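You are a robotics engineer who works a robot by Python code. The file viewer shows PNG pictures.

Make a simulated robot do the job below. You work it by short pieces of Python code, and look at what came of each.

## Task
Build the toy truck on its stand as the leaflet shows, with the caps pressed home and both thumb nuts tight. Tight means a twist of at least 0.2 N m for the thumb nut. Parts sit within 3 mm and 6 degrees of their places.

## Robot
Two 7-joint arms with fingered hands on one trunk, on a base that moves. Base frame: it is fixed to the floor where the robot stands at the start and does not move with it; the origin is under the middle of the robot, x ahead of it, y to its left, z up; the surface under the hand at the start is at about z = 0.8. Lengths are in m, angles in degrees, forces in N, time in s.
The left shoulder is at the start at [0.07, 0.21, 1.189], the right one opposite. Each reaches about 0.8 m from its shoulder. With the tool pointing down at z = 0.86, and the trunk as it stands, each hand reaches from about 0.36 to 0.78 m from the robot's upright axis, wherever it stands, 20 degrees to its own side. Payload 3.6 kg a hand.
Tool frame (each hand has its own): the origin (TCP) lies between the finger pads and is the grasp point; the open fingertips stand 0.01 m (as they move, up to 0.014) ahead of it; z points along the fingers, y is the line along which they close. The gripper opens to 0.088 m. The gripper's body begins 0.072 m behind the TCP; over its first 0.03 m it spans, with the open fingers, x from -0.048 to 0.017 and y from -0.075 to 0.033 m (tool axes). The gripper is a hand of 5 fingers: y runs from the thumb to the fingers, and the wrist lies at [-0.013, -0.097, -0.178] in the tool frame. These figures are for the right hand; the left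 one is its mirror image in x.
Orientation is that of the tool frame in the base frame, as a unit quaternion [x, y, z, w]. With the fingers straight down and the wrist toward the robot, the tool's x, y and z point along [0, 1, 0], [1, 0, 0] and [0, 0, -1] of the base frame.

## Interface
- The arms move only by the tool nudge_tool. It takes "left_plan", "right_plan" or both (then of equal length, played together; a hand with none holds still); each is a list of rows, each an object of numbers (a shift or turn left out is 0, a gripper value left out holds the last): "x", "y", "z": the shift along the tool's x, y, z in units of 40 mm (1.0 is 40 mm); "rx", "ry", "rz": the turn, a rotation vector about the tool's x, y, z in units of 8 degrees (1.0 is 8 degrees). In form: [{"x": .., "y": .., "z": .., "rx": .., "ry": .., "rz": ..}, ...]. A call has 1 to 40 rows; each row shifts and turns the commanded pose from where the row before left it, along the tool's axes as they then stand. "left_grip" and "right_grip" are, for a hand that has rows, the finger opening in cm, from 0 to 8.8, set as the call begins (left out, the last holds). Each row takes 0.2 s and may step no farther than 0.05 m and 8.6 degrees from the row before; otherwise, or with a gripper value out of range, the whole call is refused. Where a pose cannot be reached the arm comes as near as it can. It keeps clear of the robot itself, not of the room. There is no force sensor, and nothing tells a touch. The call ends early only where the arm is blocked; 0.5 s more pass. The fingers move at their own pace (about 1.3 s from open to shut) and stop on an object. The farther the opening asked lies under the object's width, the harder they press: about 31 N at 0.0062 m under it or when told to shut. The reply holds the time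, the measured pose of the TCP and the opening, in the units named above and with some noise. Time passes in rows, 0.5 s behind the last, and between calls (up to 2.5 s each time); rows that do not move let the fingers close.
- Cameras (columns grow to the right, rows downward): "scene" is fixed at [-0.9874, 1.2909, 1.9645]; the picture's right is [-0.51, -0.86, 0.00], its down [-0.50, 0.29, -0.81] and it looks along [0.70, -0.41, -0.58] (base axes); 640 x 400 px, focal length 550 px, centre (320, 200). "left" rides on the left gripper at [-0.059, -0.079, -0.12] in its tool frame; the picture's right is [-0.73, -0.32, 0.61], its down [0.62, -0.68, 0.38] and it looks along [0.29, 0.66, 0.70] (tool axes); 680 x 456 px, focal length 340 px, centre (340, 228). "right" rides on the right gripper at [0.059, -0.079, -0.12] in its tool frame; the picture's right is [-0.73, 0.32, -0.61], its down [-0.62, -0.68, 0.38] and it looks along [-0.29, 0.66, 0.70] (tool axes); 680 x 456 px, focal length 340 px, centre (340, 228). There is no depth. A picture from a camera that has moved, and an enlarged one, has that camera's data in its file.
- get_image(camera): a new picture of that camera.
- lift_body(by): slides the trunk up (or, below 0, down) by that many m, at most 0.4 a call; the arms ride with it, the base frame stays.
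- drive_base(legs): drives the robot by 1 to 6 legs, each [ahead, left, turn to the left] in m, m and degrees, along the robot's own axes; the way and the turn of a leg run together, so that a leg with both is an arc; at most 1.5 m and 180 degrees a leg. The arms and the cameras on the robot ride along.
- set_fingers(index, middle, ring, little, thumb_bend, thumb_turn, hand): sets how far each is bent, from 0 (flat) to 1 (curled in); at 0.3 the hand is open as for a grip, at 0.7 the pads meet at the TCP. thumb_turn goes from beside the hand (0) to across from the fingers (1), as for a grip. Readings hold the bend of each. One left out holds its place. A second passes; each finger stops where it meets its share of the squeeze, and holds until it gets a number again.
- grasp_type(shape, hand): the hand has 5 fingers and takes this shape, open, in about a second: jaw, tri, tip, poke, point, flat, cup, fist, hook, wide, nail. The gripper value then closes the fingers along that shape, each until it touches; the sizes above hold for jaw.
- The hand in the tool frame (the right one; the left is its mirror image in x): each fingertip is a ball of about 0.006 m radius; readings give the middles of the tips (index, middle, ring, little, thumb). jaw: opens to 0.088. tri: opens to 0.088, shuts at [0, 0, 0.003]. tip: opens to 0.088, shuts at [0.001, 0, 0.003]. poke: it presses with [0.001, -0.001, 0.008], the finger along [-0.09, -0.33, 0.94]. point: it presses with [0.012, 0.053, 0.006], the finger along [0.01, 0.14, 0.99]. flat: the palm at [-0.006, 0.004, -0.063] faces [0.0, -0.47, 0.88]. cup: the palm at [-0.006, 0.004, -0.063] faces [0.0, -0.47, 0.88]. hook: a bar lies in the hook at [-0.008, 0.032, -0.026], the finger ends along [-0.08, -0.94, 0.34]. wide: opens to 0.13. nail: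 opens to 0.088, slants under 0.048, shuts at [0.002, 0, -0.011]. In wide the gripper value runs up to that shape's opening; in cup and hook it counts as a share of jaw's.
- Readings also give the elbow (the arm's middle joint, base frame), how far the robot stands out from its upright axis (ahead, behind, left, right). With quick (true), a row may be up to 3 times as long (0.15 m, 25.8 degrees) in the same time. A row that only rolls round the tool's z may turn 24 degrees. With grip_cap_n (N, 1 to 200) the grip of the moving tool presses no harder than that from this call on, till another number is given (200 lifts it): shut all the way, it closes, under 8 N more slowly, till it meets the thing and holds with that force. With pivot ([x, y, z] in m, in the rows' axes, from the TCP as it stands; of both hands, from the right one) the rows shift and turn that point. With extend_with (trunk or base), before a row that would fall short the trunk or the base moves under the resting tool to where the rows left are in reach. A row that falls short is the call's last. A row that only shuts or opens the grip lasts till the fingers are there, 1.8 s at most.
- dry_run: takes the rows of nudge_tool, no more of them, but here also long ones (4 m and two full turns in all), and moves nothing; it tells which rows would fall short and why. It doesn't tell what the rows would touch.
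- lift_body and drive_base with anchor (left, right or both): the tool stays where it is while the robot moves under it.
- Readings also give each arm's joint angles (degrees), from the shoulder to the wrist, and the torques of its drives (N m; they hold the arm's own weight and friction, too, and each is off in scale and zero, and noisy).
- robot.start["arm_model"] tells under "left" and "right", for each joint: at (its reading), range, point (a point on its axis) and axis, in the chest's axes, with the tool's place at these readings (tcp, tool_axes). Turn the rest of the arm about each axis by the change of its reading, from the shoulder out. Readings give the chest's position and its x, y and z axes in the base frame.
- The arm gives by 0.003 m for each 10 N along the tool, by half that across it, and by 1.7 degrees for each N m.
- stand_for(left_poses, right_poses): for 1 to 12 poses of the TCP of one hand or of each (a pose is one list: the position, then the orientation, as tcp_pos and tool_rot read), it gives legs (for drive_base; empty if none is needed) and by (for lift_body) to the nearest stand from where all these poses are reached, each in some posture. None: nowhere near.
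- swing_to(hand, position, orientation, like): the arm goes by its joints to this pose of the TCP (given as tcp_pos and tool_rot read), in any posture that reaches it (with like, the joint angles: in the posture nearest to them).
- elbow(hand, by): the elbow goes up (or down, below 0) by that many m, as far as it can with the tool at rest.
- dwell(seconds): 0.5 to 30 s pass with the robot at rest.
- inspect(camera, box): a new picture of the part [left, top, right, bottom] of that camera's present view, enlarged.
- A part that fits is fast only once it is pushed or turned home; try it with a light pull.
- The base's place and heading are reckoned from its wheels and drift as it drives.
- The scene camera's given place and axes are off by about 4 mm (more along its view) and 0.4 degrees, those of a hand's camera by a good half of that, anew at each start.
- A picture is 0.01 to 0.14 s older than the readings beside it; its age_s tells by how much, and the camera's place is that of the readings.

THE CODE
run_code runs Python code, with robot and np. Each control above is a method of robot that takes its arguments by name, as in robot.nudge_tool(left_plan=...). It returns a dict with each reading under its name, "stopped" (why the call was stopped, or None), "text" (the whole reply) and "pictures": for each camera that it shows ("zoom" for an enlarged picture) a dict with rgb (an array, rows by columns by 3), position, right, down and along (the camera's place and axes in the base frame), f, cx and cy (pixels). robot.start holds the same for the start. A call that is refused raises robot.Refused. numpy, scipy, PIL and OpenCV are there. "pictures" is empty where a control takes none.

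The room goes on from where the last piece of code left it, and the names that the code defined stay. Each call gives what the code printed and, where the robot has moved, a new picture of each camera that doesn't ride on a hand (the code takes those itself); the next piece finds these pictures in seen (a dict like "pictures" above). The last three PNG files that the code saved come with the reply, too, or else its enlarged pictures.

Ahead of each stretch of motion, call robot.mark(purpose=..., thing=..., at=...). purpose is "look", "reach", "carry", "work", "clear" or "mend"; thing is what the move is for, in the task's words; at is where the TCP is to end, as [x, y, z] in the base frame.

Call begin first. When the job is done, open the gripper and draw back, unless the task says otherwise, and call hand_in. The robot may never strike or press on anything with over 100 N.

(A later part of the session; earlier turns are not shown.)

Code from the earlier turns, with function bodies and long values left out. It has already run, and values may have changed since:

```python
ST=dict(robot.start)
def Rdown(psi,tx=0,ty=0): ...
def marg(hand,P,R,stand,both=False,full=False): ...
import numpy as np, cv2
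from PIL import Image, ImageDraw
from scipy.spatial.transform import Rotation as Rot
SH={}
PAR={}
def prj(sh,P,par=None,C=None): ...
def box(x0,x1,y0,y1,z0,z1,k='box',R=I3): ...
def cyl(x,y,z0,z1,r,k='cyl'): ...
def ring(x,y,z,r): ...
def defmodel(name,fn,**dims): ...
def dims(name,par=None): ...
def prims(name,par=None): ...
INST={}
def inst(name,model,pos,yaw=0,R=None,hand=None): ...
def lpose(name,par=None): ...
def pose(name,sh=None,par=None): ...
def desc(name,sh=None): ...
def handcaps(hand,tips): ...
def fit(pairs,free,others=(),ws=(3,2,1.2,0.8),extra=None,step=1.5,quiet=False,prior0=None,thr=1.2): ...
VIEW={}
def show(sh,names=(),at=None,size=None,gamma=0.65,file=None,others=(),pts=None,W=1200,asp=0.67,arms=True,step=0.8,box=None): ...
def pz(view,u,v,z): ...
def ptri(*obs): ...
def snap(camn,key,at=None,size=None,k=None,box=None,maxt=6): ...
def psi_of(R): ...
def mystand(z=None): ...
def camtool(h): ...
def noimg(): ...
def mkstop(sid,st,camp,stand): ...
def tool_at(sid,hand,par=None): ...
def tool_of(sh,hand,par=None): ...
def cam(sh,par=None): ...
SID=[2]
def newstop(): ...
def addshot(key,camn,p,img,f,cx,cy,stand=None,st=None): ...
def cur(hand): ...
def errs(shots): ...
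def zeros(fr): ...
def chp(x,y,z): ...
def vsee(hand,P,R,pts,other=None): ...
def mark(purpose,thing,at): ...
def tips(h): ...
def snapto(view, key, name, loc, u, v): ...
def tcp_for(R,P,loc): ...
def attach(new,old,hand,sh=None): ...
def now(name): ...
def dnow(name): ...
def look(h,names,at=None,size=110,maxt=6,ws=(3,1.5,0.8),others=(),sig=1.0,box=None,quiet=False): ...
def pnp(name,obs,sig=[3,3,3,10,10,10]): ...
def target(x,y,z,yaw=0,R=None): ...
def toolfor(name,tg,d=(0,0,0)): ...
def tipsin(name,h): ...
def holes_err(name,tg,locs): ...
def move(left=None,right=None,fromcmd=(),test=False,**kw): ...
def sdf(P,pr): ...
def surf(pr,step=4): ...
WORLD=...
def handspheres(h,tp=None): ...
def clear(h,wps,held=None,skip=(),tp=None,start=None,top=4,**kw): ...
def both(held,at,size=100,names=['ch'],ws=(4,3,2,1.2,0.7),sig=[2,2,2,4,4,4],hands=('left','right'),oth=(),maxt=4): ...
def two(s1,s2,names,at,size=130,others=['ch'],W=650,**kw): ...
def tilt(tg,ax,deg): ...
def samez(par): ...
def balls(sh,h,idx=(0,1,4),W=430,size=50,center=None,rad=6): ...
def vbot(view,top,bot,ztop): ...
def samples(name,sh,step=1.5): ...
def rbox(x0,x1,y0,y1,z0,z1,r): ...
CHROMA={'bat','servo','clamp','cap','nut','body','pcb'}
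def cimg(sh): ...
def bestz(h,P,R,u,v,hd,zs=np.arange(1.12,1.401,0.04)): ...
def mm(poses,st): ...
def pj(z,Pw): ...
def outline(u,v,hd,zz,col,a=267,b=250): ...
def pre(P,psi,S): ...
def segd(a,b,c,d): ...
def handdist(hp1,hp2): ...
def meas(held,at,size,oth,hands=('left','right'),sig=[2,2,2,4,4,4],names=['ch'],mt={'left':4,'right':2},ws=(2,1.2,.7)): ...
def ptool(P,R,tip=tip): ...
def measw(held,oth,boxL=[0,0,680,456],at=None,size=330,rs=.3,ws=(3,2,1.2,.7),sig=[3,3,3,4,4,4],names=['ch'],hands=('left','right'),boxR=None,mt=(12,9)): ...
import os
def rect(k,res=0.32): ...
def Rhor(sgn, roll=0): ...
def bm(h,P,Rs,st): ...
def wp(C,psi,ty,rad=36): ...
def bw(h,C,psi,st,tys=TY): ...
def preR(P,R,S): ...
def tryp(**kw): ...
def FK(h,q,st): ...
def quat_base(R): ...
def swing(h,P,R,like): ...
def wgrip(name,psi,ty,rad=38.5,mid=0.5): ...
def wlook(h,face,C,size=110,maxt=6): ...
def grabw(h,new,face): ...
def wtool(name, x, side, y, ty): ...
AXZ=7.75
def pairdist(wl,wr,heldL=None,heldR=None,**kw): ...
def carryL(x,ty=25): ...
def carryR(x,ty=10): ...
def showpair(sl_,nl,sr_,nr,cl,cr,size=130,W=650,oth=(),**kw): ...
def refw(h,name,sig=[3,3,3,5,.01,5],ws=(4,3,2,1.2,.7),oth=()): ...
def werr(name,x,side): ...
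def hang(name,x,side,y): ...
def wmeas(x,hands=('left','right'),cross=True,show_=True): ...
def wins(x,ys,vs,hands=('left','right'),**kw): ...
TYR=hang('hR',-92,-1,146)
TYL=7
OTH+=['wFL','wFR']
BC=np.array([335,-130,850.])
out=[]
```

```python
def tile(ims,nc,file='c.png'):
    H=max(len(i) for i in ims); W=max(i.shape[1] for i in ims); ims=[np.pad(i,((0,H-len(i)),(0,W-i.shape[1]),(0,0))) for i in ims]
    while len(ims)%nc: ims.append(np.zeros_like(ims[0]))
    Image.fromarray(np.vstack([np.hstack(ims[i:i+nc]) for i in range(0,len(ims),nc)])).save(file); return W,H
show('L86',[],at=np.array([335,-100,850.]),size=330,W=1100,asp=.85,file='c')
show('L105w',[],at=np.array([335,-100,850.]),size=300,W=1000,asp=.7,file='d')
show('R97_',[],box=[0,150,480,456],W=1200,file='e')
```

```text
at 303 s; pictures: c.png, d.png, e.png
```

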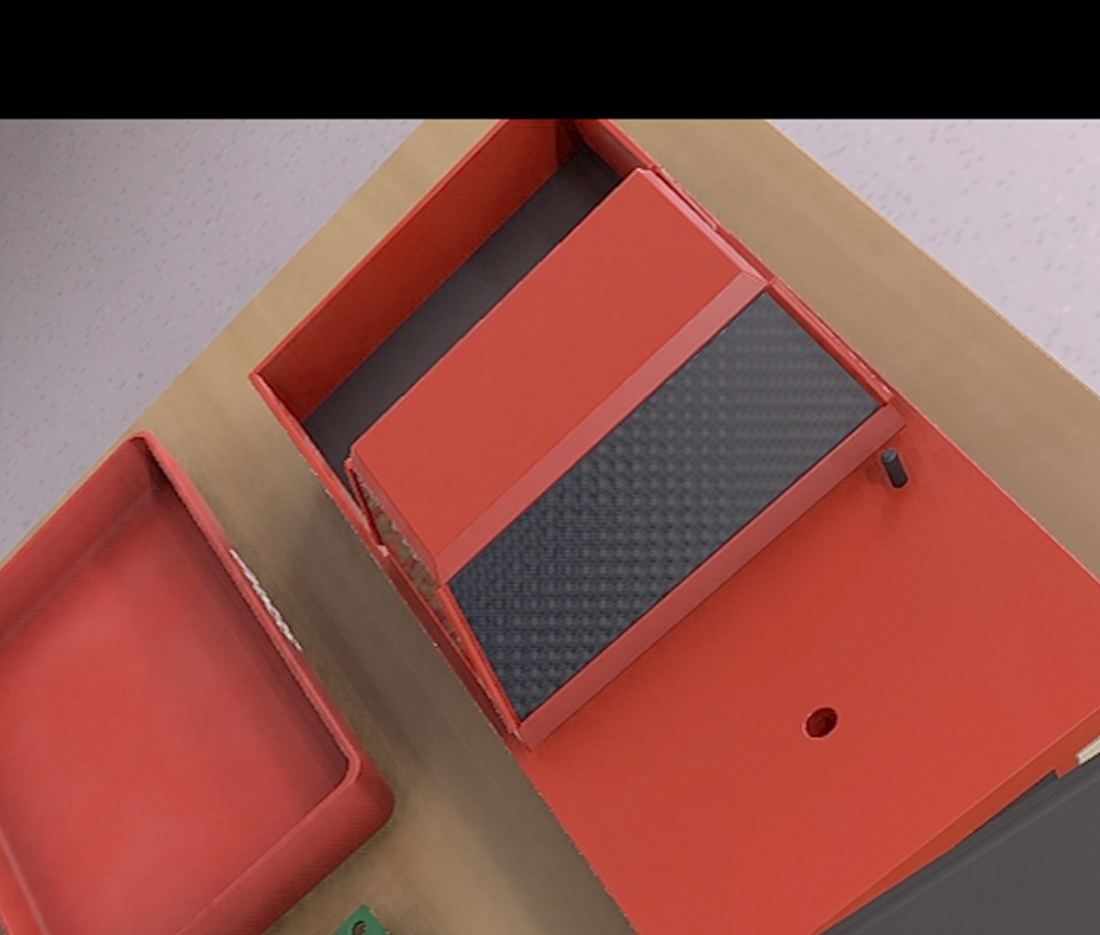

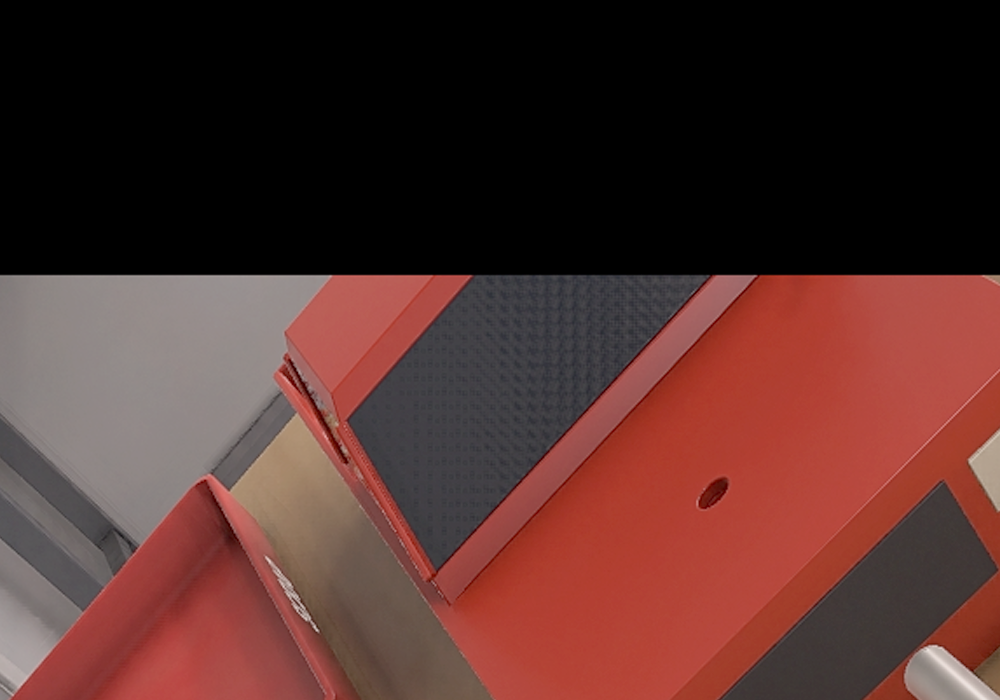

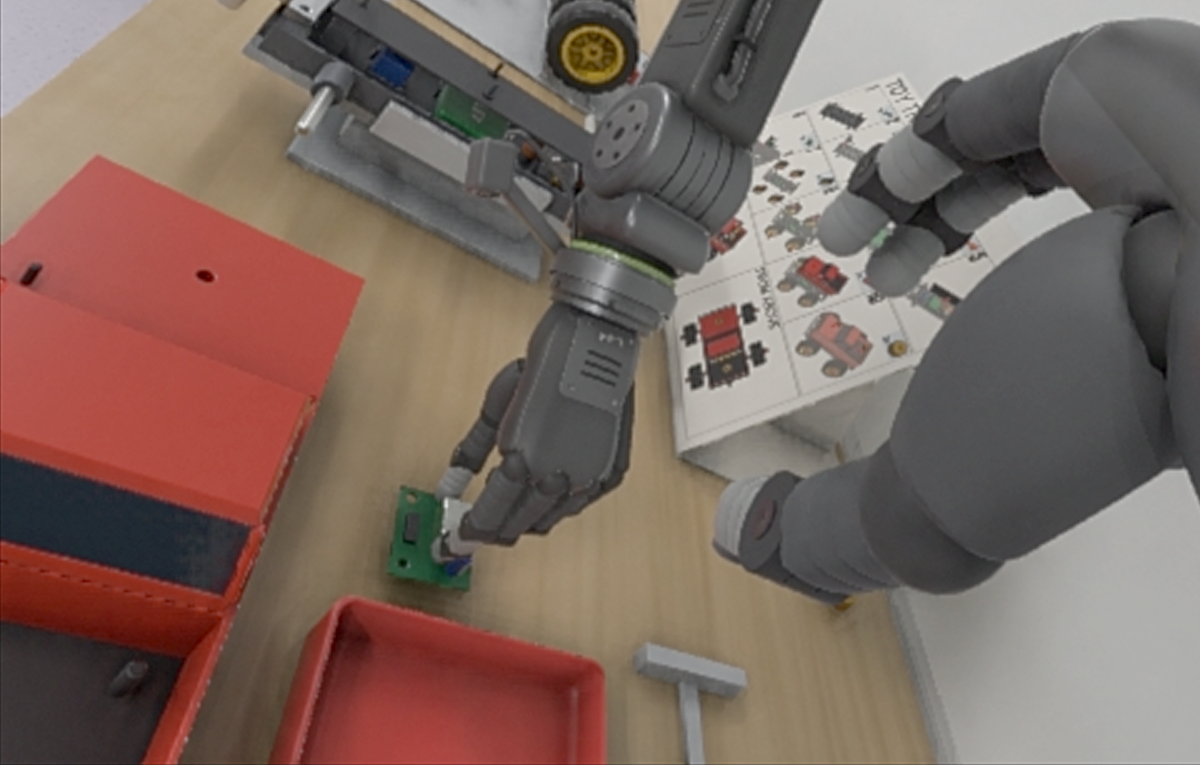

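```python
pp={'hole':[('c',821,722),('d',712,492),('e',205,275)],'roofR+':[('c',353,447),('d',286,333)],'roofF+':[('c',436,556),('d',332,396),('e',307,397)],'wsB+':[('c',531,748),('d',450,604)],'peg':[('c',889,456),('e',37,267)]}
for k,o in pp.items(): print(k,ptri(*o))
zh=ptri(*pp['hole'])[0][2]
print('front',pz('e',98,155,zh),pz('e',363,279,zh),'rear+',pz('c',250,376,zh),'wsB-',pz('c',906,427,zh),'pegbase',pz('c',899,481,zh))
zr=ptri(*pp['roofF+'])[0][2]; print('roof',pz('c',638,168,zr),pz('c',741,271,zr),pz('c',353,447,zr))
show('L84',[],at=np.array([335,-60,840.]),size=260,W=800,asp=.85,file='a1')
snap('scene','Sbody',at=BC,size=330,maxt=4); 
a=show('L84',[],at=np.array([335,-60,840.]),size=260,W=700,asp=.85,file=False); b=show('S0a',[],at=BC,size=330,W=700,asp=.85,file=False); tile([a,b],2); os.remove('a1.png')
```

```text
hole (array([325.1354,  23.776 , 846.7307]), [0.22, 0.69, 0.77])
roofR+ (array([ 371.78  , -116.1321,  886.2492]), [0.25, 0.25])
roofF+ (array([371.8262, -61.9127, 886.9878]), [0.75, 0.71, 0.13])
wsB+ (array([382.7097, -31.664 , 845.7126]), [0.53, 0.53])
peg (array([276.858 , -17.3881, 855.6695]), [0.13, 0.13])
front [264.0078  68.1561 846.7307] [385.7126  67.3994 846.7307] rear+ [ 385.1469 -228.9708  846.7307] wsB- [267.8189 -29.1255 846.7307] pegbase [277.2258 -17.5368 846.7307]
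roof [ 277.3132 -115.4477  886.9878] [278.184  -62.4017 886.9878] [ 371.5056 -115.156   886.9878]
at 303 s; pictures: c.png
```

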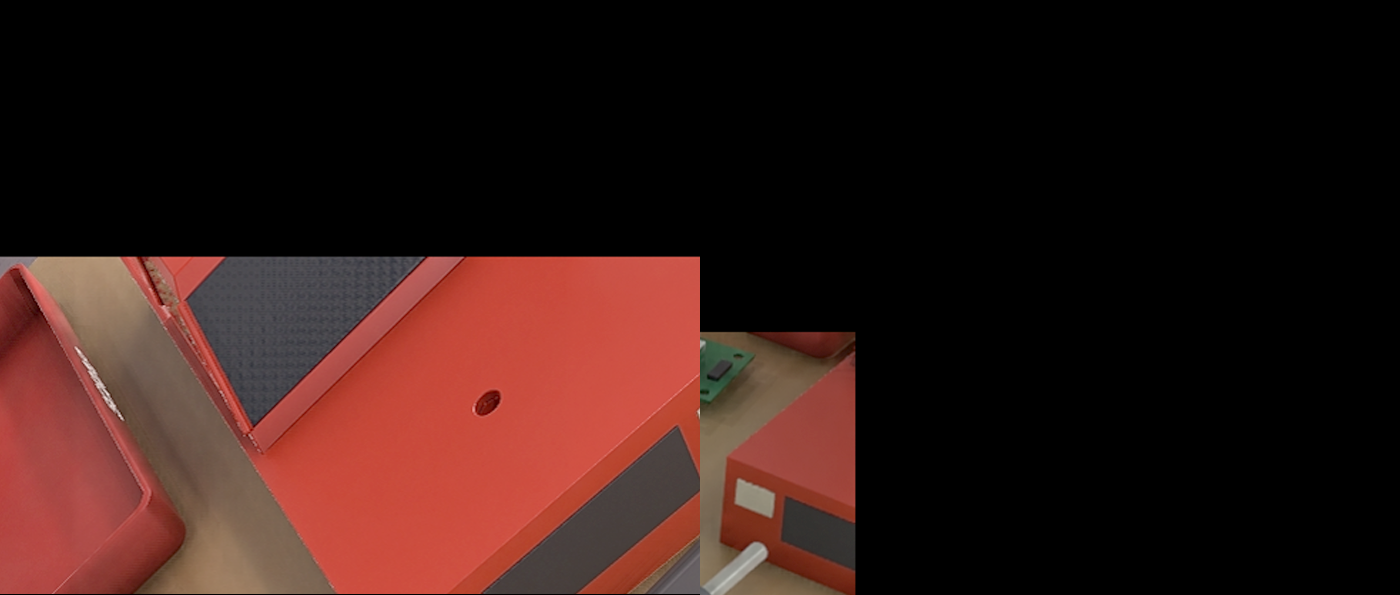

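```python
def bodyfn(d):
    o=[box(d.xf,d.xw,-d.y,d.y,0,d.h,'obox'),box(d.xw,d.xc,-d.y,d.y,0,d.h,'obox'),box(d.xc,d.xr,-d.y,d.y,0,d.zb,'obox'),box(d.xc,d.xr,d.y-2,d.y,0,d.h,'obox'),box(d.xc,d.xr,-d.y,-d.y+2,0,d.h,'obox'),box(d.xr-2,d.xr,-d.y,d.y,0,d.h,'obox')]
    for f in (0.25,0.5,0.75,0.98):
        o.append(box(d.xw+(d.x1-d.xw)*f,d.xc+(d.x2-d.xc)*f,-(d.yc+(d.yr-d.yc)*f),d.yc+(d.yr-d.yc)*f,d.h,d.h+(d.zr-d.h)*f,'obox'))
    return o
defmodel('bobs',bodyfn,xf=-149,xr=148,y=61,h=46.2,xw=-50.5,xc=42,zb=20.5,x1=-19,x2=35,yc=57.5,yr=47,zr=86.6)
inst('bo','bobs',np.array([325,-81.2,800.3]),yaw=-90); WORLD.append('bo')
defmodel('trayo',lambda d:[box(425,560,-235,-78,800,828)]); inst('tray','trayo',np.zeros(3)); WORLD.append('tray')
print(prims('cap'),prims('roll'))
for c in ('capA','capB','capC'): fit([(c,'R110')],{'pose_'+c:[3,3,.01,.01,.01,.01]},ws=(3,2,1.2),quiet=True); print(desc(c))
TPR=np.array([[7.3,13.5,3],[-7.3,13.5,3],[-20.7,-6,-52],[-32,-9,-52],[0,-15.5,2]])/1000; TPL=TPR*[-1,1,1]
TPRo=np.array([[7.3,21,3],[-7.3,21,3],[-20.7,-6,-47],[-32,-9,-47],[0,-22,2]])/1000; TPLo=TPRo*[-1,1,1]
def hclear(h,P,R,tp,skip=()):
    C,Rr=handspheres(h,tp); W=C@R.T+P; best=(99,'')
    for o in WORLD:
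        if o in skip: continue
        Ro,to=lpose(o); d=(sdf((W-to)@Ro,prims(INST[o]['model']))-Rr).min()
        if d<best[0]: best=(round(float(d),1),o)
    return best
def capgrip(h,C,psi,t,zc=10):
    R=Rdown(psi,0,-t if h=='right' else t); return tcp_for(R,np.array([C[0],C[1],806+zc]),(0,0,2.7)),R
def capplace(h,x,side,ybase,t,roll,zc=10):
    Pg,Rg=capgrip(h,(0,0),0,t,zc); Rm=Rot.from_euler('y',roll,degrees=True).as_matrix()@Rot.from_euler('x',-90*side,degrees=True).as_matrix()
    return Rm@(Pg-[0,0,806])+chp(x,side*ybase,AXZ),Rm@Rg
st=mystand()
for h,side in (('right',-1),('left',1)):
  for x in (-92,92):
    for t in (15,25):
      print(h,x,t,[(roll,int(min(marg(h,capplace(h,x,side,y,t,roll)[0]/1000,capplace(h,x,side,y,t,roll)[1],st) for y in (108,128))),hclear(h,*capplace(h,x,side,128,t,roll),TPR if h=='right' else TPL,skip=['wFL','wFR','wRL','wRR','ch'])) for roll in (0,20,40,60,90)])
for h,c in (('right','capA'),('right','capC'),('left','capD'),('left','capB')):
    C=pose(c)[1]
    print(h,c,[(psi,int(marg(h,capgrip(h,C,psi,25)[0]/1000,capgrip(h,C,psi,25)[1],st)),hclear(h,*capgrip(h,C,psi,25),TPRo if h=='right' else TPLo,skip=[c,'table'])) for psi in ((0,30,60,90,110) if h=='right' else (0,-30,-60,-75,-90,-110))])
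```

```text
[('cyl', array([0.    , 0.    , 7.2306]), array([10.8699, 10.8699,  7.2306]), array([[1., 0., 0.],
       [0., 1., 0.],
       [0., 0., 1.]])), ('ring', array([ 0.   ,  0.   , 17.567]), array([7.7695, 7.7695, 0.    ]), array([[1., 0., 0.],
       [0., 1., 0.],
       [0., 0., 1.]]))] [('cyl', array([  0. , -44.5,   6. ]), array([6., 6., 6.]), array([[1., 0., 0.],
       [0., 1., 0.],
       [0., 0., 1.]])), ('cyl', array([ 0. , 44.5,  6. ]), array([6., 6., 6.]), array([[1., 0., 0.],
       [0., 1., 0.],
       [0., 0., 1.]])), ('side', array([  0. , -44.5,  39. ]), array([ 4.2,  4.2, 27. ]), array([[1., 0., 0.],
       [0., 1., 0.],
       [0., 0., 1.]])), ('side', array([ 0. , 44.5, 39. ]), array([ 4.2,  4.2, 27. ]), array([[1., 0., 0.],
       [0., 1., 0.],
       [0., 0., 1.]])), ('side', array([ 0.,  0., 74.]), array([ 4.2,  4.2, 36.5]), array([[ 1.,  0.,  0.],
       [ 0.,  0.,  1.],
       [ 0., -1.,  0.]])), ('cyl', array([  0.  , -27.15,  84.  ]), array([5.8, 5.8, 5. ]), array([[ 0.,  0.,  1.],
       [ 0.,  1.,  0.],
       [-1.,  0.,  0.]])), ('cyl', array([ 0.  , -9.05, 84.  ]), array([5.8, 5.8, 5. ]), array([[ 0.,  0.,  1.],
       [ 0.,  1.,  0.],
       [-1.,  0.,  0.]])), ('cyl', array([ 0.  ,  9.05, 84.  ]), array([5.8, 5.8, 5. ]), array([[ 0.,  0.,  1.],
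       [ 0.,  1.,  0.],
       [-1.,  0.,  0.]])), ('cyl', array([ 0.  , 27.15, 84.  ]), array([5.8, 5.8, 5. ]), array([[ 0.,  0.,  1.],
       [ 0.,  1.,  0.],
       [-1.,  0.,  0.]]))]
capA: [385.94 620.42 805.94]  rx 0.00 ry -0.00 yaw 0.00
capB: [423.36 686.88 805.88]  rx 0.00 ry -0.00 yaw 0.00
capC: [643.05 574.05 806.  ]  rx -0.00 ry -0.00 yaw 0.00
right -92 15 [(0, 15, (-15.1, 'bo')), (20, 22, (-21.5, 'bo')), (40, 22, (-22.9, 'bo')), (60, 18, (-22.4, 'bo')), (90, 20, (-19.1, 'bo'))]
right -92 25 [(0, 24, (-5.8, 'bo')), (20, 30, (-10.7, 'bo')), (40, 17, (-16.5, 'bo')), (60, 19, (-19.8, 'bo')), (90, 18, (-19.1, 'bo'))]
right 92 15 [(0, 17, (-4.6, 'bo')), (20, 24, (24.1, 'table')), (40, 24, (20.4, 'table')), (60, 19, (20.3, 'table')), (90, 0, (18.3, 'table'))]
right 92 25 [(0, 27, (12.0, 'bo')), (20, 30, (33.6, 'table')), (40, 27, (29.7, 'table')), (60, 18, (25.8, 'table')), (90, -4, (18.3, 'table'))]
left -92 15 [(0, 42, (28.8, 'table')), (20, 41, (24.1, 'table')), (40, 38, (20.4, 'table')), (60, 40, (20.3, 'table')), (90, 46, (18.3, 'table'))]
left -92 25 [(0, 40, (36.6, 'table')), (20, 36, (33.6, 'table')), (40, 36, (29.7, 'table')), (60, 41, (25.8, 'table')), (90, 39, (18.3, 'table'))]
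left 92 15 [(0, 38, (28.8, 'table')), (20, 40, (24.1, 'table')), (40, 40, (20.4, 'table')), (60, 36, (20.3, 'table')), (90, 22, (18.3, 'table'))]
left 92 25 [(0, 41, (36.6, 'table')), (20, 41, (33.6, 'table')), (40, 38, (29.7, 'table')), (60, 33, (25.8, 'table')), (90, -11, (18.3, 'table'))]
right capA [(0, -8, (32.0, 'capB')), (30, 4, (20.2, 'capB')), (60, 18, (27.9, 'capB')), (90, 32, (35.7, 'capB')), (110, 35, (41.6, 'capB'))]
right capC [(0, -49, (-1.7, 'roll')), (30, -2, (-10.7, 'roll')), (60, 22, (-11.0, 'roll')), (90, 26, (-7.2, 'roll')), (110, -3, (4.9, 'roll'))]
left capD [(0, 27, (-1.2, 'roll')), (-30, 48, (-2.7, 'roll')), (-60, 57, (3.2, 'roll')), (-75, 50, (8.2, 'roll')), (-90, 36, (12.6, 'roll')), (-110, -12, (12.7, 'ant'))]
left capB [(0, 24, (39.8, 'capA')), (-30, 35, (48.4, 'capA')), (-60, 39, (31.2, 'capA')), (-75, 43, (23.5, 'capA')), (-90, 49, (20.1, 'capA')), (-110, 40, (23.7, 'capA'))]
at 303 s; pictures: none, as the robot has not moved
```

```python
def hclear2(h,P,R,tp,objs):
    C,Rr=handspheres(h,tp); W=C@R.T+P; out=[]
    for o in objs:
        Ro,to=lpose(o); d=sdf((W-to)@Ro,prims(INST[o]['model']))-Rr; j=d.argmin(); out.append((round(float(d[j]),1),C[j].round().astype(int).tolist(),W[j].round().astype(int).tolist()))
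    return out
for t in (25,28,32,40):
    for roll in (-20,-10,0,10):
        P_,R_=capplace('right',-92,-1,124,t,roll); print(t,roll,int(marg('right',P_/1000,R_,st)),hclear2('right',P_,R_,TPR,['bo','table']))
for h,c in (('right','capB'),('left','capC')):
    C=pose(c)[1]
    print(h,c,[(psi,int(marg(h,capgrip(h,C,psi,25)[0]/1000,capgrip(h,C,psi,25)[1],st)),hclear(h,*capgrip(h,C,psi,25),TPRo if h=='right' else TPLo,skip=[c,'table'])) for psi in ((30,60,75,90,110) if h=='right' else (0,-30,-60,-75,-90,-110))])
show('R97_',[],box=[150,150,330,300],W=800,file='c')
```

```text
25 -20 13 [(-7.3, [-13, -55, -122], [261, 10, 881]), (38.8, [-13, -55, -122], [261, 10, 881])]
25 -10 18 [(-2.1, [-36, 18, -45], [346, 70, 853]), (38.9, [-34, 12, -32], [341, 82, 847])]
25 0 24 [(-4.9, [-36, 18, -45], [345, 70, 849]), (36.6, [-34, 12, -32], [338, 82, 845])]
25 10 27 [(-7.8, [-36, 20, -49], [344, 66, 847]), (34.8, [-34, 12, -32], [335, 82, 843])]
28 -20 15 [(-1.3, [-13, -55, -122], [259, 12, 887]), (43.9, [-34, 12, -32], [343, 82, 852])]
28 -10 22 [(0.7, [-36, 18, -45], [346, 70, 856]), (41.3, [-34, 12, -32], [341, 82, 850])]
28 0 25 [(-2.4, [-36, 18, -45], [345, 70, 852]), (39.0, [-34, 12, -32], [338, 82, 847])]
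28 10 30 [(-5.2, [-36, 18, -45], [343, 70, 849]), (37.2, [-34, 12, -32], [336, 82, 846])]
32 -20 19 [(5.5, [-33, 1, -42], [330, 73, 858]), (47.0, [-34, 12, -32], [341, 81, 855])]
32 -10 23 [(3.7, [-35, 16, -41], [344, 73, 857]), (44.5, [-34, 12, -32], [340, 81, 853])]
32 0 29 [(1.2, [-35, 16, -41], [343, 73, 854]), (42.3, [-34, 12, -32], [338, 81, 851])]
32 10 35 [(-1.5, [-36, 18, -45], [343, 69, 853]), (40.5, [-34, 12, -32], [336, 81, 849])]
40 -20 21 [(11.2, [-34, 12, -32], [339, 80, 862]), (50.0, [0, -16, 2], [312, 128, 857])]
40 -10 25 [(9.6, [-34, 12, -32], [339, 80, 859]), (51.2, [-34, 12, -32], [339, 80, 859])]
40 0 34 [(7.5, [-35, 14, -36], [340, 76, 860]), (49.1, [-34, 12, -32], [338, 80, 857])]
40 10 19 [(5.5, [-35, 16, -41], [342, 73, 860]), (46.9, [-7, 14, 3], [339, 124, 853])]
right capB [(30, -7, (41.4, 'capA')), (60, 9, (33.2, 'capA')), (75, 15, (30.8, 'capA')), (90, 19, (30.9, 'capA')), (110, 21, (35.4, 'capA'))]
left capC [(0, 22, (17.2, 'leaf')), (-30, 34, (14.7, 'leaf')), (-60, 39, (11.3, 'leaf')), (-75, 38, (10.0, 'roll')), (-90, 30, (3.2, 'roll')), (-110, -25, (-7.4, 'roll'))]
at 303 s; pictures: c.png
```

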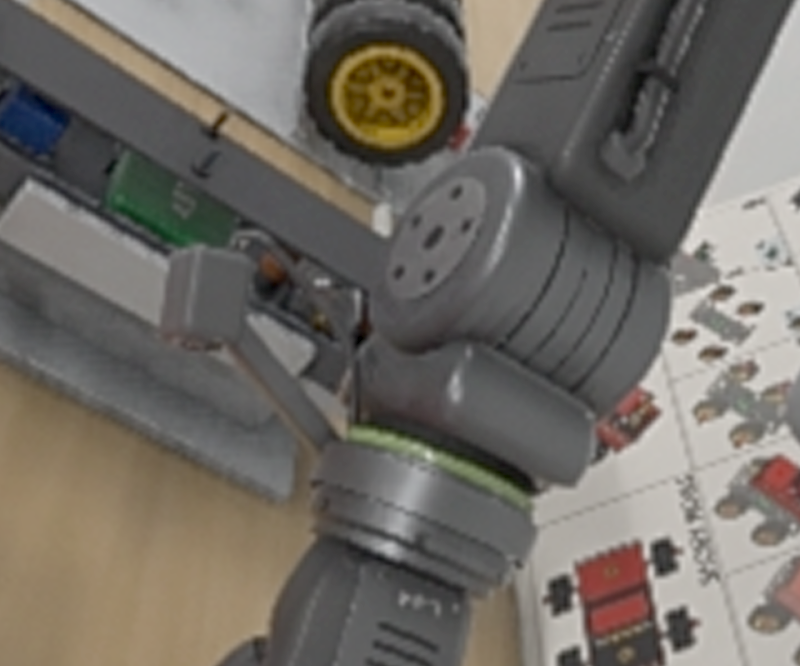

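```python
def handover(sh,h,size=170,W=650,idx=None):
    R,t=tool_of(sh,h); C,Rr=handspheres(h,SH[sh]['tips'][h]); P=C@R.T+t
    a=show(sh,[],at=t+R@[0,0,-45],size=size,W=W,asp=1,file=False); _,x0,y0,k=VIEW[sh]; Cc=cam(sh)[1]; m=np.zeros(a.shape[:2],np.uint8)
    for p,r in zip(P,Rr):
        u,v=(prj(sh,p[None])[0]-[x0,y0])*k; z=(p-Cc)@cam(sh)[0][:,2]; cv2.circle(m,(int(u),int(v)),int(r*SH[sh]['f']/z*k),255,-1)
    cs,_=cv2.findContours(m,cv2.RETR_LIST,cv2.CHAIN_APPROX_NONE); a=np.ascontiguousarray(a); cv2.drawContours(a,cs,-1,(0,255,0),1); return a
snap('left','Lh',at=cur('right')[1]+[0,0,45],size=200,maxt=4)
tile([handover('R86','left'),handover('Lh','right')],2)
```

```text
at 303 s; pictures: c.png
```

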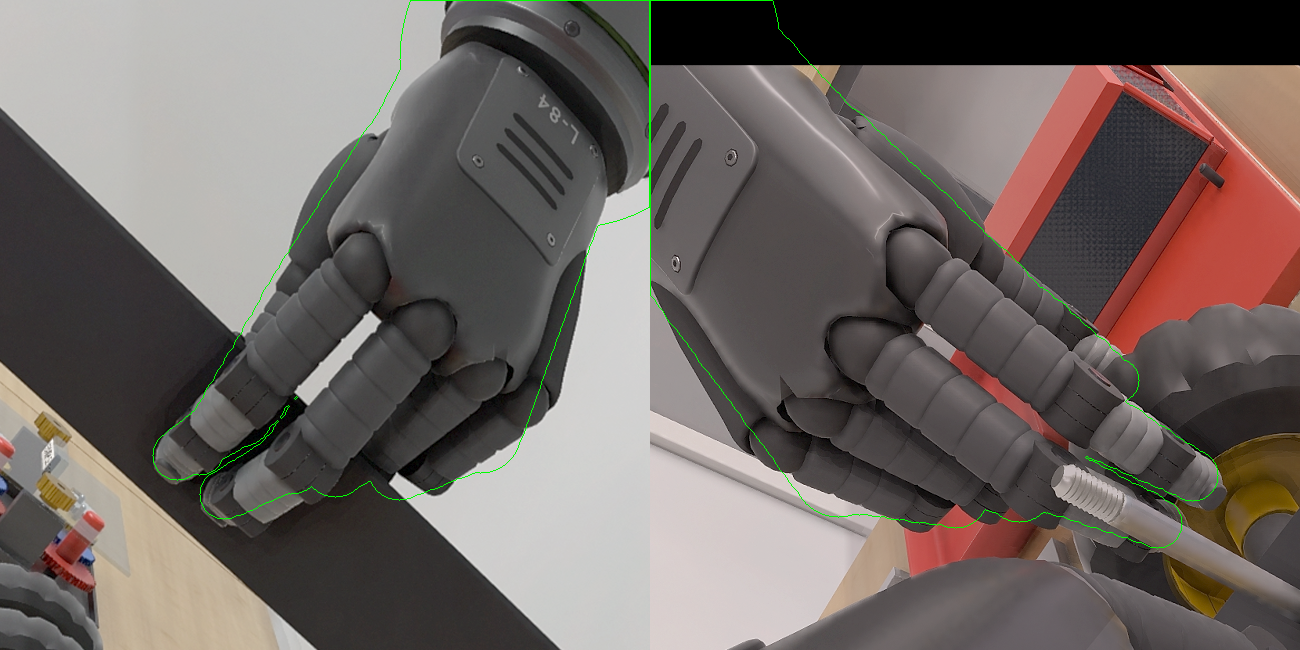

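```python
def capgrip2(h,C,psi,t,zc=9.9):
    R=Rdown(psi,0,-t if h=='right' else t); return tcp_for(R,np.array([C[0],C[1],806+zc]),(0,0.3,3.0)),R
PRg,RRg=capgrip2('right',pose('capA')[1],90,24); PLg,RLg=capgrip2('left',pose('capC')[1],-45,24)
Rl,tl=cur('left'); Rr_,tr_=cur('right')
wr=[(tr_+[0,0,45],Rr_,22),(np.array([375,260,1000.]),Rdown(90,0,-6)),(np.array([385,420,975.]),Rdown(90,0,-15)),(PRg+[0,-15,60],RRg),(PRg+[0,0,20],RRg,20)]
wl=[(tl+[0,0,45],Rl,22),(np.array([450,500,950.]),Rdown(-70,0,15)),(PLg+[-25,0,65],RLg),(PLg+[-4,0,20],RLg,20)]
clear('left',wl,skip=['table'],wmax=8); clear('right',wr,skip=['table'],wmax=8); print(pairdist(wl,wr,wmax=8)); print(tryp(left=wl+[(PLg,RLg)],right=wr+[(PRg,RRg)],wmax=8))
print(hclear('left',PLg,RLg,TPLo,skip=['capC','table']))
```

```text
clear: hand-wFL 4.0 @1/51 [-0.0, -34.0, 2.0]; hand-leaf 10.8 @51/51 [-9.0, 44.0, -29.0]; hand-capC 16.9 @51/51 [-8.0, 33.0, 4.0]; hand-roll 21.3 @51/51 [-0.0, -34.0, 2.0]
clear: hand-wFR 5.7 @1/60 [0.0, -34.0, 2.0]; hand-capA 18.9 @60/60 [7.0, 32.0, 3.0]; hand-ch 25.2 @1/60 [7.0, 32.0, 3.0]; hand-dkA 27.1 @1/60 [-7.0, 33.0, 3.0]
[76, 77, 73, 66, 67, 68, 61, 54, 49, 54, 60, 39, 18, 6, 26, 57, 79, 89, 94, 97]
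n=20  (row 8: joint 4 at its end (1 is at the shoulder); short by 0.024 m and 2.0 degrees; the l
(13.2, 'leaf')
at 303 s; pictures: scene
```

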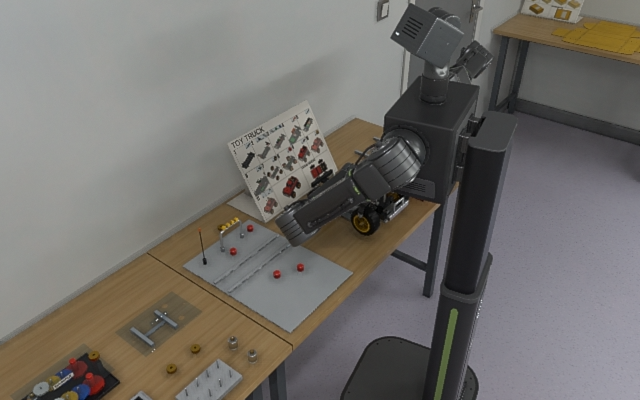

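```python
PLg,RLg=capgrip2('left',pose('capC')[1],-35,24)
wr=[(tr_+[5,0,45],Rr_,20),(np.array([420,250,975.]),Rdown(90,0,0)),(np.array([420,420,960.]),Rdown(90,0,-8)),(PRg+[0,-15,60],RRg),(PRg+[0,0,20],RRg,20)]
wl=[(tl+[0,0,45],Rl,24),(np.array([470,540,945.]),Rdown(-65,0,15),42),(PLg+[-25,0,65],RLg,30),(PLg+[-4,0,20],RLg,7)]
clear('left',wl,skip=['table'],wmax=8); clear('right',wr,skip=['table'],wmax=8); print(pairdist(wl,wr,wmax=8)); print(tryp(left=wl+[(PLg,RLg)],right=wr+[(PRg,RRg)],wmax=8)); print(tryp(left=wl,right=wr,wmax=8))
print(hclear('left',PLg,RLg,TPLo,skip=['capC','table']))
```

```text
clear: hand-wFL 4.0 @1/66 [-0.0, -34.0, 2.0]; hand-leaf 12.6 @66/66 [-9.0, 44.0, -29.0]; hand-capC 16.3 @66/66 [-8.0, 33.0, 4.0]; hand-dkA 24.4 @1/66 [-8.0, 33.0, 4.0]
clear: hand-wFR 5.7 @1/60 [0.0, -34.0, 2.0]; hand-capA 18.9 @60/60 [7.0, 32.0, 3.0]; hand-ch 24.9 @1/60 [7.0, 32.0, 3.0]; hand-dkA 27.1 @1/60 [-7.0, 33.0, 3.0]
[77, 77, 86, 105, 116, 128, 138, 140, 138, 131, 113, 74, 46, 35, 35, 42, 58, 74, 84, 88, 92, 94]
OK n=23 
OK n=22 
(14.8, 'leaf')
at 303 s; pictures: scene
```

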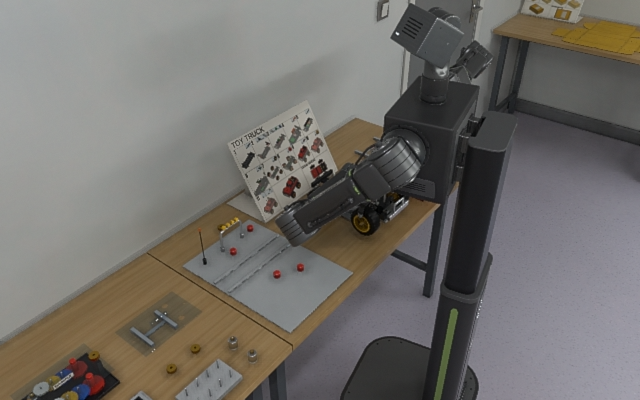

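```python
wr=[(tr_+[5,0,45],Rr_,20),(np.array([415,250,975.]),Rdown(90,0,0)),(np.array([400,430,950.]),Rdown(90,0,-6)),(PRg+[-5,-25,52],RRg),(PRg+[0,0,20],RRg,20)]
clear('right',wr,skip=['table'],wmax=8); print(pairdist(wl,wr,wmax=8))
mark('reach','red caps',PRg)
move(left=wl,right=wr,wmax=8)
def caplook(h,c,size=50,maxt=4):
    R_,t_=now(c); s='%s%d'%(h[0].upper(),SID[0]); snap(h,s,at=t_+R_@[0,0,9],size=size,maxt=maxt); return s
sl_=caplook('left','capC'); sr_=caplook('right','capA')
fit([('capC',sl_)],{'pose_capC':[3,3,.01,.01,.01,.01]},ws=(4,3,2,1.2,.7)); fit([('capA',sr_)],{'pose_capA':[3,3,.01,.01,.01,.01]},ws=(4,3,2,1.2,.7)); print(desc('capC'),desc('capA'))
showpair(sl_,['capC'],sr_,['capA'],pose('capC')[1]+[0,0,9],pose('capA')[1]+[0,0,9],size=50)
```

```text
clear: hand-wFR 5.7 @1/60 [0.0, -34.0, 2.0]; hand-capA 18.8 @59/60 [7.0, 32.0, 3.0]; hand-ch 24.8 @1/60 [7.0, 32.0, 3.0]; hand-dkA 27.0 @1/60 [-7.0, 33.0, 3.0]
[77, 77, 87, 106, 118, 130, 140, 143, 144, 141, 119, 84, 61, 46, 47, 53, 64, 82, 92, 92, 93, 94]
left rows 22 at [639.8 571.3 837.7] off [ 1.7 -1.9 -0.9] deg [-0.01  0.27 -0.44] w 53.2 q [47.1, 14.4, -76.9, 64.3, 17.5, -40.3, 15.3]
right rows 22 at [385.9 619.9 837.7] off [ 1.2 -0.2 -1. ] deg [-0.08 -0.46 -0.05] w 53.2 q [42.2, 9.8, -98.7, 93.9, 4.0, -51.5, 22.2]
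stop 128 t 309.2 chest z 1.3098
  capC/L128 n=115/119 med=0.06 in0.3=93%
  capA/R128 n=119/119 med=0.07 in0.3=88%
capC: [644.25 574.52 806.  ]  rx 0.00 ry -0.00 yaw 0.00 capA: [385.44 620.98 805.94]  rx -0.00 ry -0.00 yaw 0.00
at 309 s; pictures: scene, c.png
```

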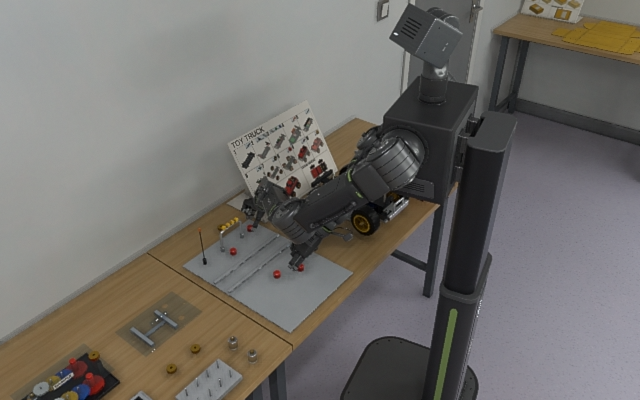

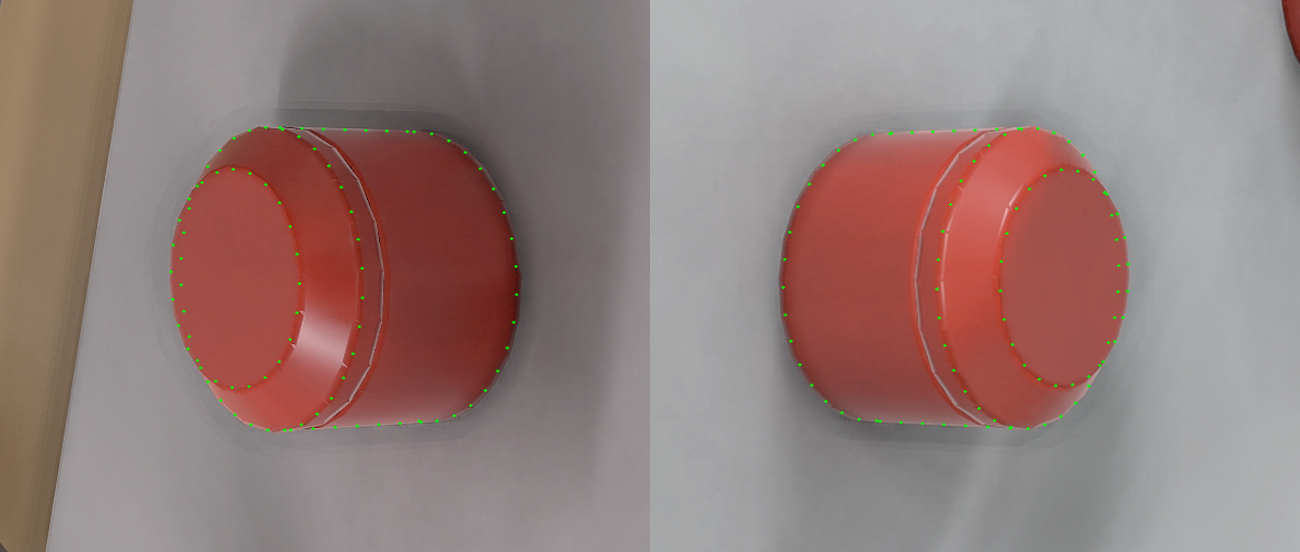

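```python
PRg,RRg=capgrip2('right',pose('capA')[1],90,24,9.8); PLg,RLg=capgrip2('left',pose('capC')[1],-35,24,9.8)
move(left=[(PLg+[0,0,10],RLg,6),(PLg,RLg,5)],right=[(PRg+[0,0,10],RRg,6),(PRg,RRg,5)],lg=33,rg=33)
sl_=caplook('left','capC'); sr_=caplook('right','capA')
for h,c,s in (('left','capC',sl_),('right','capA',sr_)):
    k='err_%d_%s'%(SID[0],h); fit([(c,s)],{k:[.01,.01,.01,1,1,1]},ws=(3,2,1.2,.7)); print(PAR[k].round(2)); tipsin(c,h)
showpair(sl_,['capC'],sr_,['capA'],pose('capC')[1]+[0,0,9],pose('capA')[1]+[0,0,9],size=70)
```

```text
left rows 6 at [642.5 573.2 818.7] off [-0.8 -0.5  0.2] deg [-0.14 -0.43  0.09] w 33.0 q [45.9, 12.1, -76.6, 58.5, 15.6, -36.2, 15.8]
right rows 6 at [383.6 619.9 819.2] off [-0.6 -0.8  0.6] deg [ 0.14  0.45 -0.13] w 31.1 q [40.5, 9.0, -98.9, 90.0, 2.9, -48.5, 22.6]
stop 129 t 311.0 chest z 1.3098
  capC/L129 n=93/101 med=0.06 in0.3=96%
[-0.    0.   -0.    0.56 -0.14  0.03]
left tips tool [[-7.1, 21.6, 2.2], [7.5, 21.7, 3.3], [20.5, -5.6, -46.8], [-0.2, -23.8, 1.6]] bend [0.56, 0.55, 0.95, 0.96, 0.55, 1.0]
tips in capC [[13.4, -18.5, 8.0], [21.3, -7.2, 13.0], [-20.4, 12.5, 11.0]]
  capA/R129 n=91/98 med=0.09 in0.3=94%
[ 0.   -0.    0.    0.    0.67 -0.01]
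right tips tool [[7.3, 21.6, 3.7], [-7.3, 22.5, 2.8], [-20.4, -5.9, -46.4], [0.4, -22.5, 3.4]] bend [0.55, 0.55, 0.95, 0.96, 0.56, 1.0]
tips in capA [[-7.0, 21.2, 7.0], [6.0, 22.0, 13.6], [-0.9, -23.0, 9.9]]
at 311 s; pictures: scene, c.png
```

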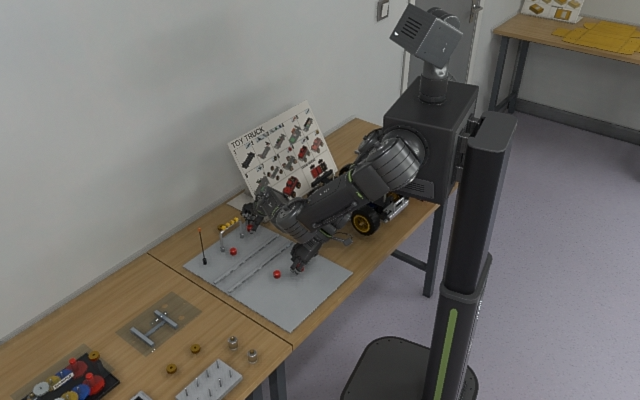

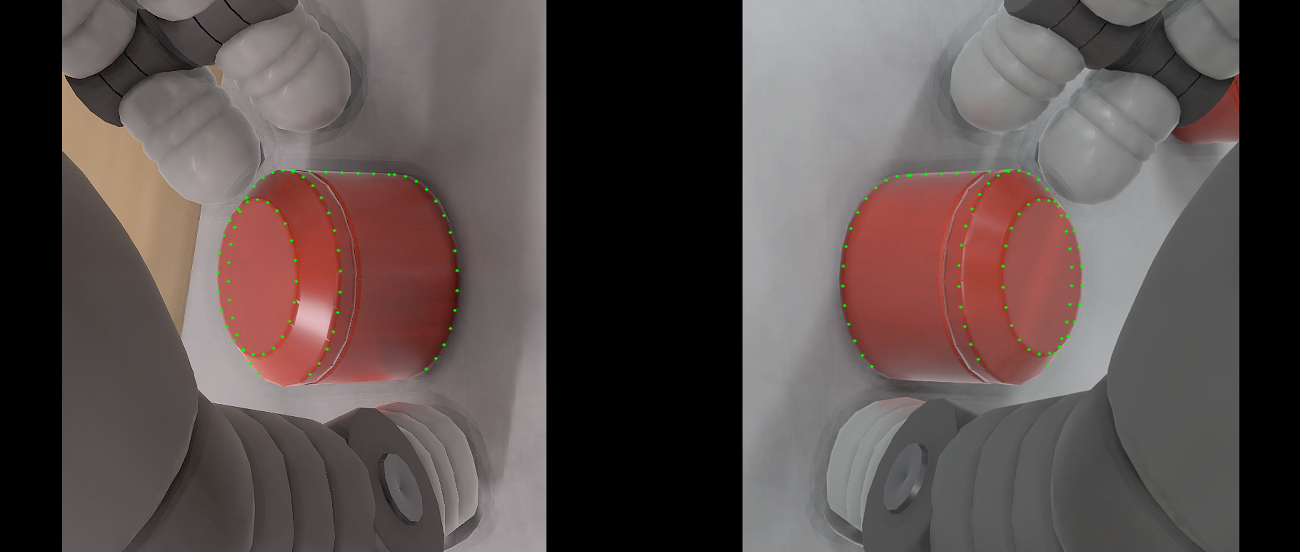

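```python
Rl,tl=cur('left'); Rr_,tr_=cur('right')
move(left=[(tl+[0.3,0.3,-1.0],Rl)],right=[(tr_+[0.5,0.3,-0.7],Rr_)],lg=0,rg=0,cap=16,hold=5)
def capref(h,name,sig=[2,2,2,6,6,.01],ws=(3,2,1.2,.7),oth=()):
    R0,t0=lpose(name); t0=t0.copy(); s=caplook(h,name); fit([(name,s)],{'pose_'+name:sig},ws=ws,others=[name]+list(oth)); R_,t_=lpose(name)
    print(name,'moved',(t_-t0).round(2),'axis change %.2f'%np.degrees(np.arccos(np.clip(R_[:,2]@R0[:,2],-1,1)))); return s
attach('cL','capC','left'); attach('cR','capA','right'); WORLD.remove('capA'); WORLD.remove('capC')
sl_=capref('left','cL'); sr_=capref('right','cR'); print(dnow('cL'),dnow('cR'),sep='\n'); tipsin('cL','left'); tipsin('cR','right')
showpair(sl_,['cL'],sr_,['cR'],now('cL')[1]+[0,0,9],now('cR')[1]+[0,0,9],size=55)
```

```text
left rows 6 at [642.1 572.4 818.5] off [-1.2 -0.9  0.8] deg [-0.07  0.01 -0.12] w 15.8 q [45.9, 11.9, -76.6, 58.1, 15.7, -35.9, 15.7]
right rows 6 at [382.8 621.2 819.4] off [-1.3  0.4  1. ] deg [ 0.13 -0.09  0.01] w 12.9 q [40.5, 8.9, -98.8, 89.9, 2.9, -48.3, 22.6]
stop 130 t 312.9 chest z 1.3098
  cL/L130 n=41/42 med=0.02 in0.3=100%
cL moved [-0.14 -0.54 -0.23] axis change 3.51
  cR/R130 n=41/42 med=0.09 in0.3=97%
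cR moved [ 0.72 -0.21 -1.05] axis change 2.30
cL: [643.68 574.65 806.15] rx 3.49 ry 0.40 yaw 1.09
cR: [384.36 620.77 806.61] rx -1.55 ry -1.70 yaw -0.67
left tips tool [[-6.8, 12.4, 2.8], [8.7, 12.4, 2.7], [21.2, -6.2, -49.7], [-0.2, -13.8, 1.5]] bend [0.64, 0.64, 0.97, 0.98, 0.62, 1.0]
tips in cL [[5.4, -13.1, 8.0], [13.7, -1.3, 13.8], [-12.5, 6.9, 10.3]]
right tips tool [[6.8, 11.6, 2.9], [-8.1, 11.5, 3.1], [-21.2, -5.6, -50.5], [0.1, -14.2, 1.7]] bend [0.64, 0.64, 0.99, 1.0, 0.63, 1.0]
tips in cR [[-6.5, 11.8, 8.0], [7.4, 11.6, 13.4], [-0.5, -14.1, 10.8]]
at 313 s; pictures: scene, c.png
```

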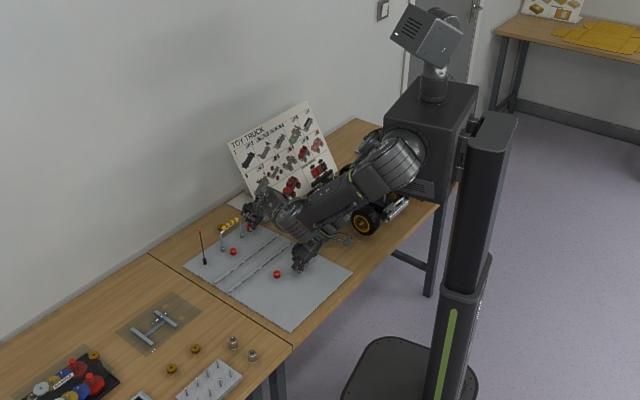

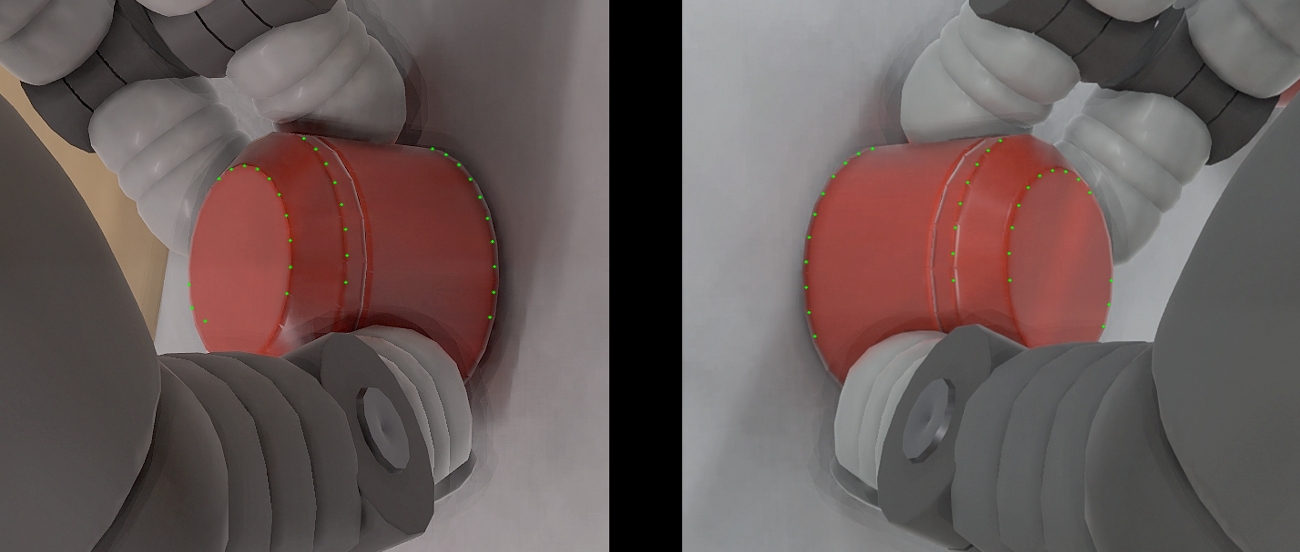

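```python
_hc=globals().get('_hc') or handcaps
print([(np.round(a).tolist(),np.round(b).tolist(),r) for a,b,r in _hc('right',ST['right_fingertips'])])
SHR=[0.0]
def handcaps(*a,**k): return [(p,q,max(3,r-SHR[0])) for p,q,r in _hc(*a,**k)]
defmodel('cap2',lambda d:[cyl(0,0,d.z0,d.z1,d.r),ring(0,0,d.z2,d.r2)],z0=0.15,z1=14.5,r=10.9,z2=17.6,r2=7.8); CHROMA.add('cap2')
for n_,o in (('qA','capA'),('qC','capC')): inst(n_,'cap2',pose(o)[1].copy())
fr={'shape_cap2':[.01,.5,.5,.5,.5],'pose_qA':[1,1,.3,.01,.01,.01],'pose_qC':[1,1,.3,.01,.01,.01],'err_129_left':[.01,.01,.01,.7,.7,.7],'err_129_right':[.01,.01,.01,.7,.7,.7]}
fit([('qA','R128'),('qA','R129'),('qC','L128'),('qC','L129')],fr,ws=(1,.7,.5),step=0.7); print(vars(dims('cap2')),desc('qA'),desc('qC'))
for n_,h in (('cL','left'),('cR','right')): R_,t_=lpose(n_); inst(n_,'cap2',t_.copy(),R=R_,hand=h)
SHR[0]=3.0
def capref(h,name,sig=[2,2,2,6,6,.01],ws=(2,1.2,.7,.5),oth=(),re=True):
    R0,t0=lpose(name); t0=t0.copy(); s=caplook(h,name) if re else '%s%d'%(h[0].upper(),SID[0]); old=SHR[0]; SHR[0]=3.0
    fit([(name,s)],{'pose_'+name:sig},ws=ws,others=[name]+list(oth),step=0.6); R_,t_=lpose(name); SHR[0]=old
    print(name,'moved',(t_-t0).round(2),'axis change %.2f'%np.degrees(np.arccos(np.clip(R_[:,2]@R0[:,2],-1,1)))); return s
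capref('left','cL',re=False); capref('right','cR',re=False); print(dnow('cL'),dnow('cR'),sep='\n')
a=show(sl_,['cL'],at=now('cL')[1]+[0,0,9],size=50,W=650,file=False,step=.8); b=show(sr_,['cR'],at=now('cR')[1]+[0,0,9],size=50,W=650,file=False,step=.8); tile([a,b],2); SHR[0]=0
```

```text
[([10.0, 24.0, -58.0], [8.0, 31.0, -25.0], 10), ([8.0, 31.0, -25.0], [7.0, 12.0, 3.0], 8.5), ([10.0, 24.0, -58.0], [8.0, -30.0, -95.0], 14), ([-6.0, 24.0, -58.0], [-7.0, 31.0, -25.0], 10), ([-7.0, 31.0, -25.0], [-8.0, 12.0, 3.0], 8.5), ([-6.0, 24.0, -58.0], [-5.0, -30.0, -95.0], 14), ([-22.0, 24.0, -58.0], [-22.0, 17.0, -25.0], 10), ([-22.0, 17.0, -25.0], [-21.0, -6.0, -50.0], 8.5), ([-22.0, 24.0, -58.0], [-18.0, -30.0, -95.0], 14), ([-37.0, 24.0, -58.0], [-33.0, 10.0, -35.0], 10), ([-33.0, 10.0, -35.0], [-29.0, -7.0, -56.0], 8.5), ([-37.0, 24.0, -58.0], [-30.0, -30.0, -95.0], 14), ([2.0, -32.0, -80.0], [1.0, -32.0, -55.0], 15.5), ([2.0, -32.0, -80.0], [1.0, -32.0, -39.0], 11), ([1.0, -32.0, -39.0], [0.0, -14.0, 2.0], 9.5), ([-13.0, -45.0, -108.0], [-13.0, -97.0, -178.0], 40)]
  qA/R128 n=244/257 med=0.06 in0.3=96%
  qA/R129 n=192/212 med=0.07 in0.3=96%
  qC/L128 n=243/258 med=0.05 in0.3=97%
  qC/L129 n=196/217 med=0.06 in0.3=98%
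{'z0': np.float64(0.14985603647361498), 'z1': np.float64(14.583652767548802), 'r': np.float64(10.87440714311367), 'z2': np.float64(17.791844427548416), 'r2': np.float64(7.7439236631024295)} qA: [385.29 620.87 805.9 ]  rx -0.00 ry -0.00 yaw 0.00 qC: [644.06 574.45 806.  ]  rx 0.00 ry -0.00 yaw 0.00
  cL/L130 n=187/206 med=0.06 in0.3=97%
cL moved [-0.1  -0.11  0.12] axis change 0.19
  cR/R130 n=178/202 med=0.06 in0.3=97%
cR moved [0.1  0.18 0.1 ] axis change 0.84
cL: [643.57 574.67 806.  ] rx 3.51 ry 0.59 yaw 1.16
cR: [384.31 620.95 806.48] rx -0.74 ry -1.83 yaw -0.34
at 313 s; pictures: c.png
```

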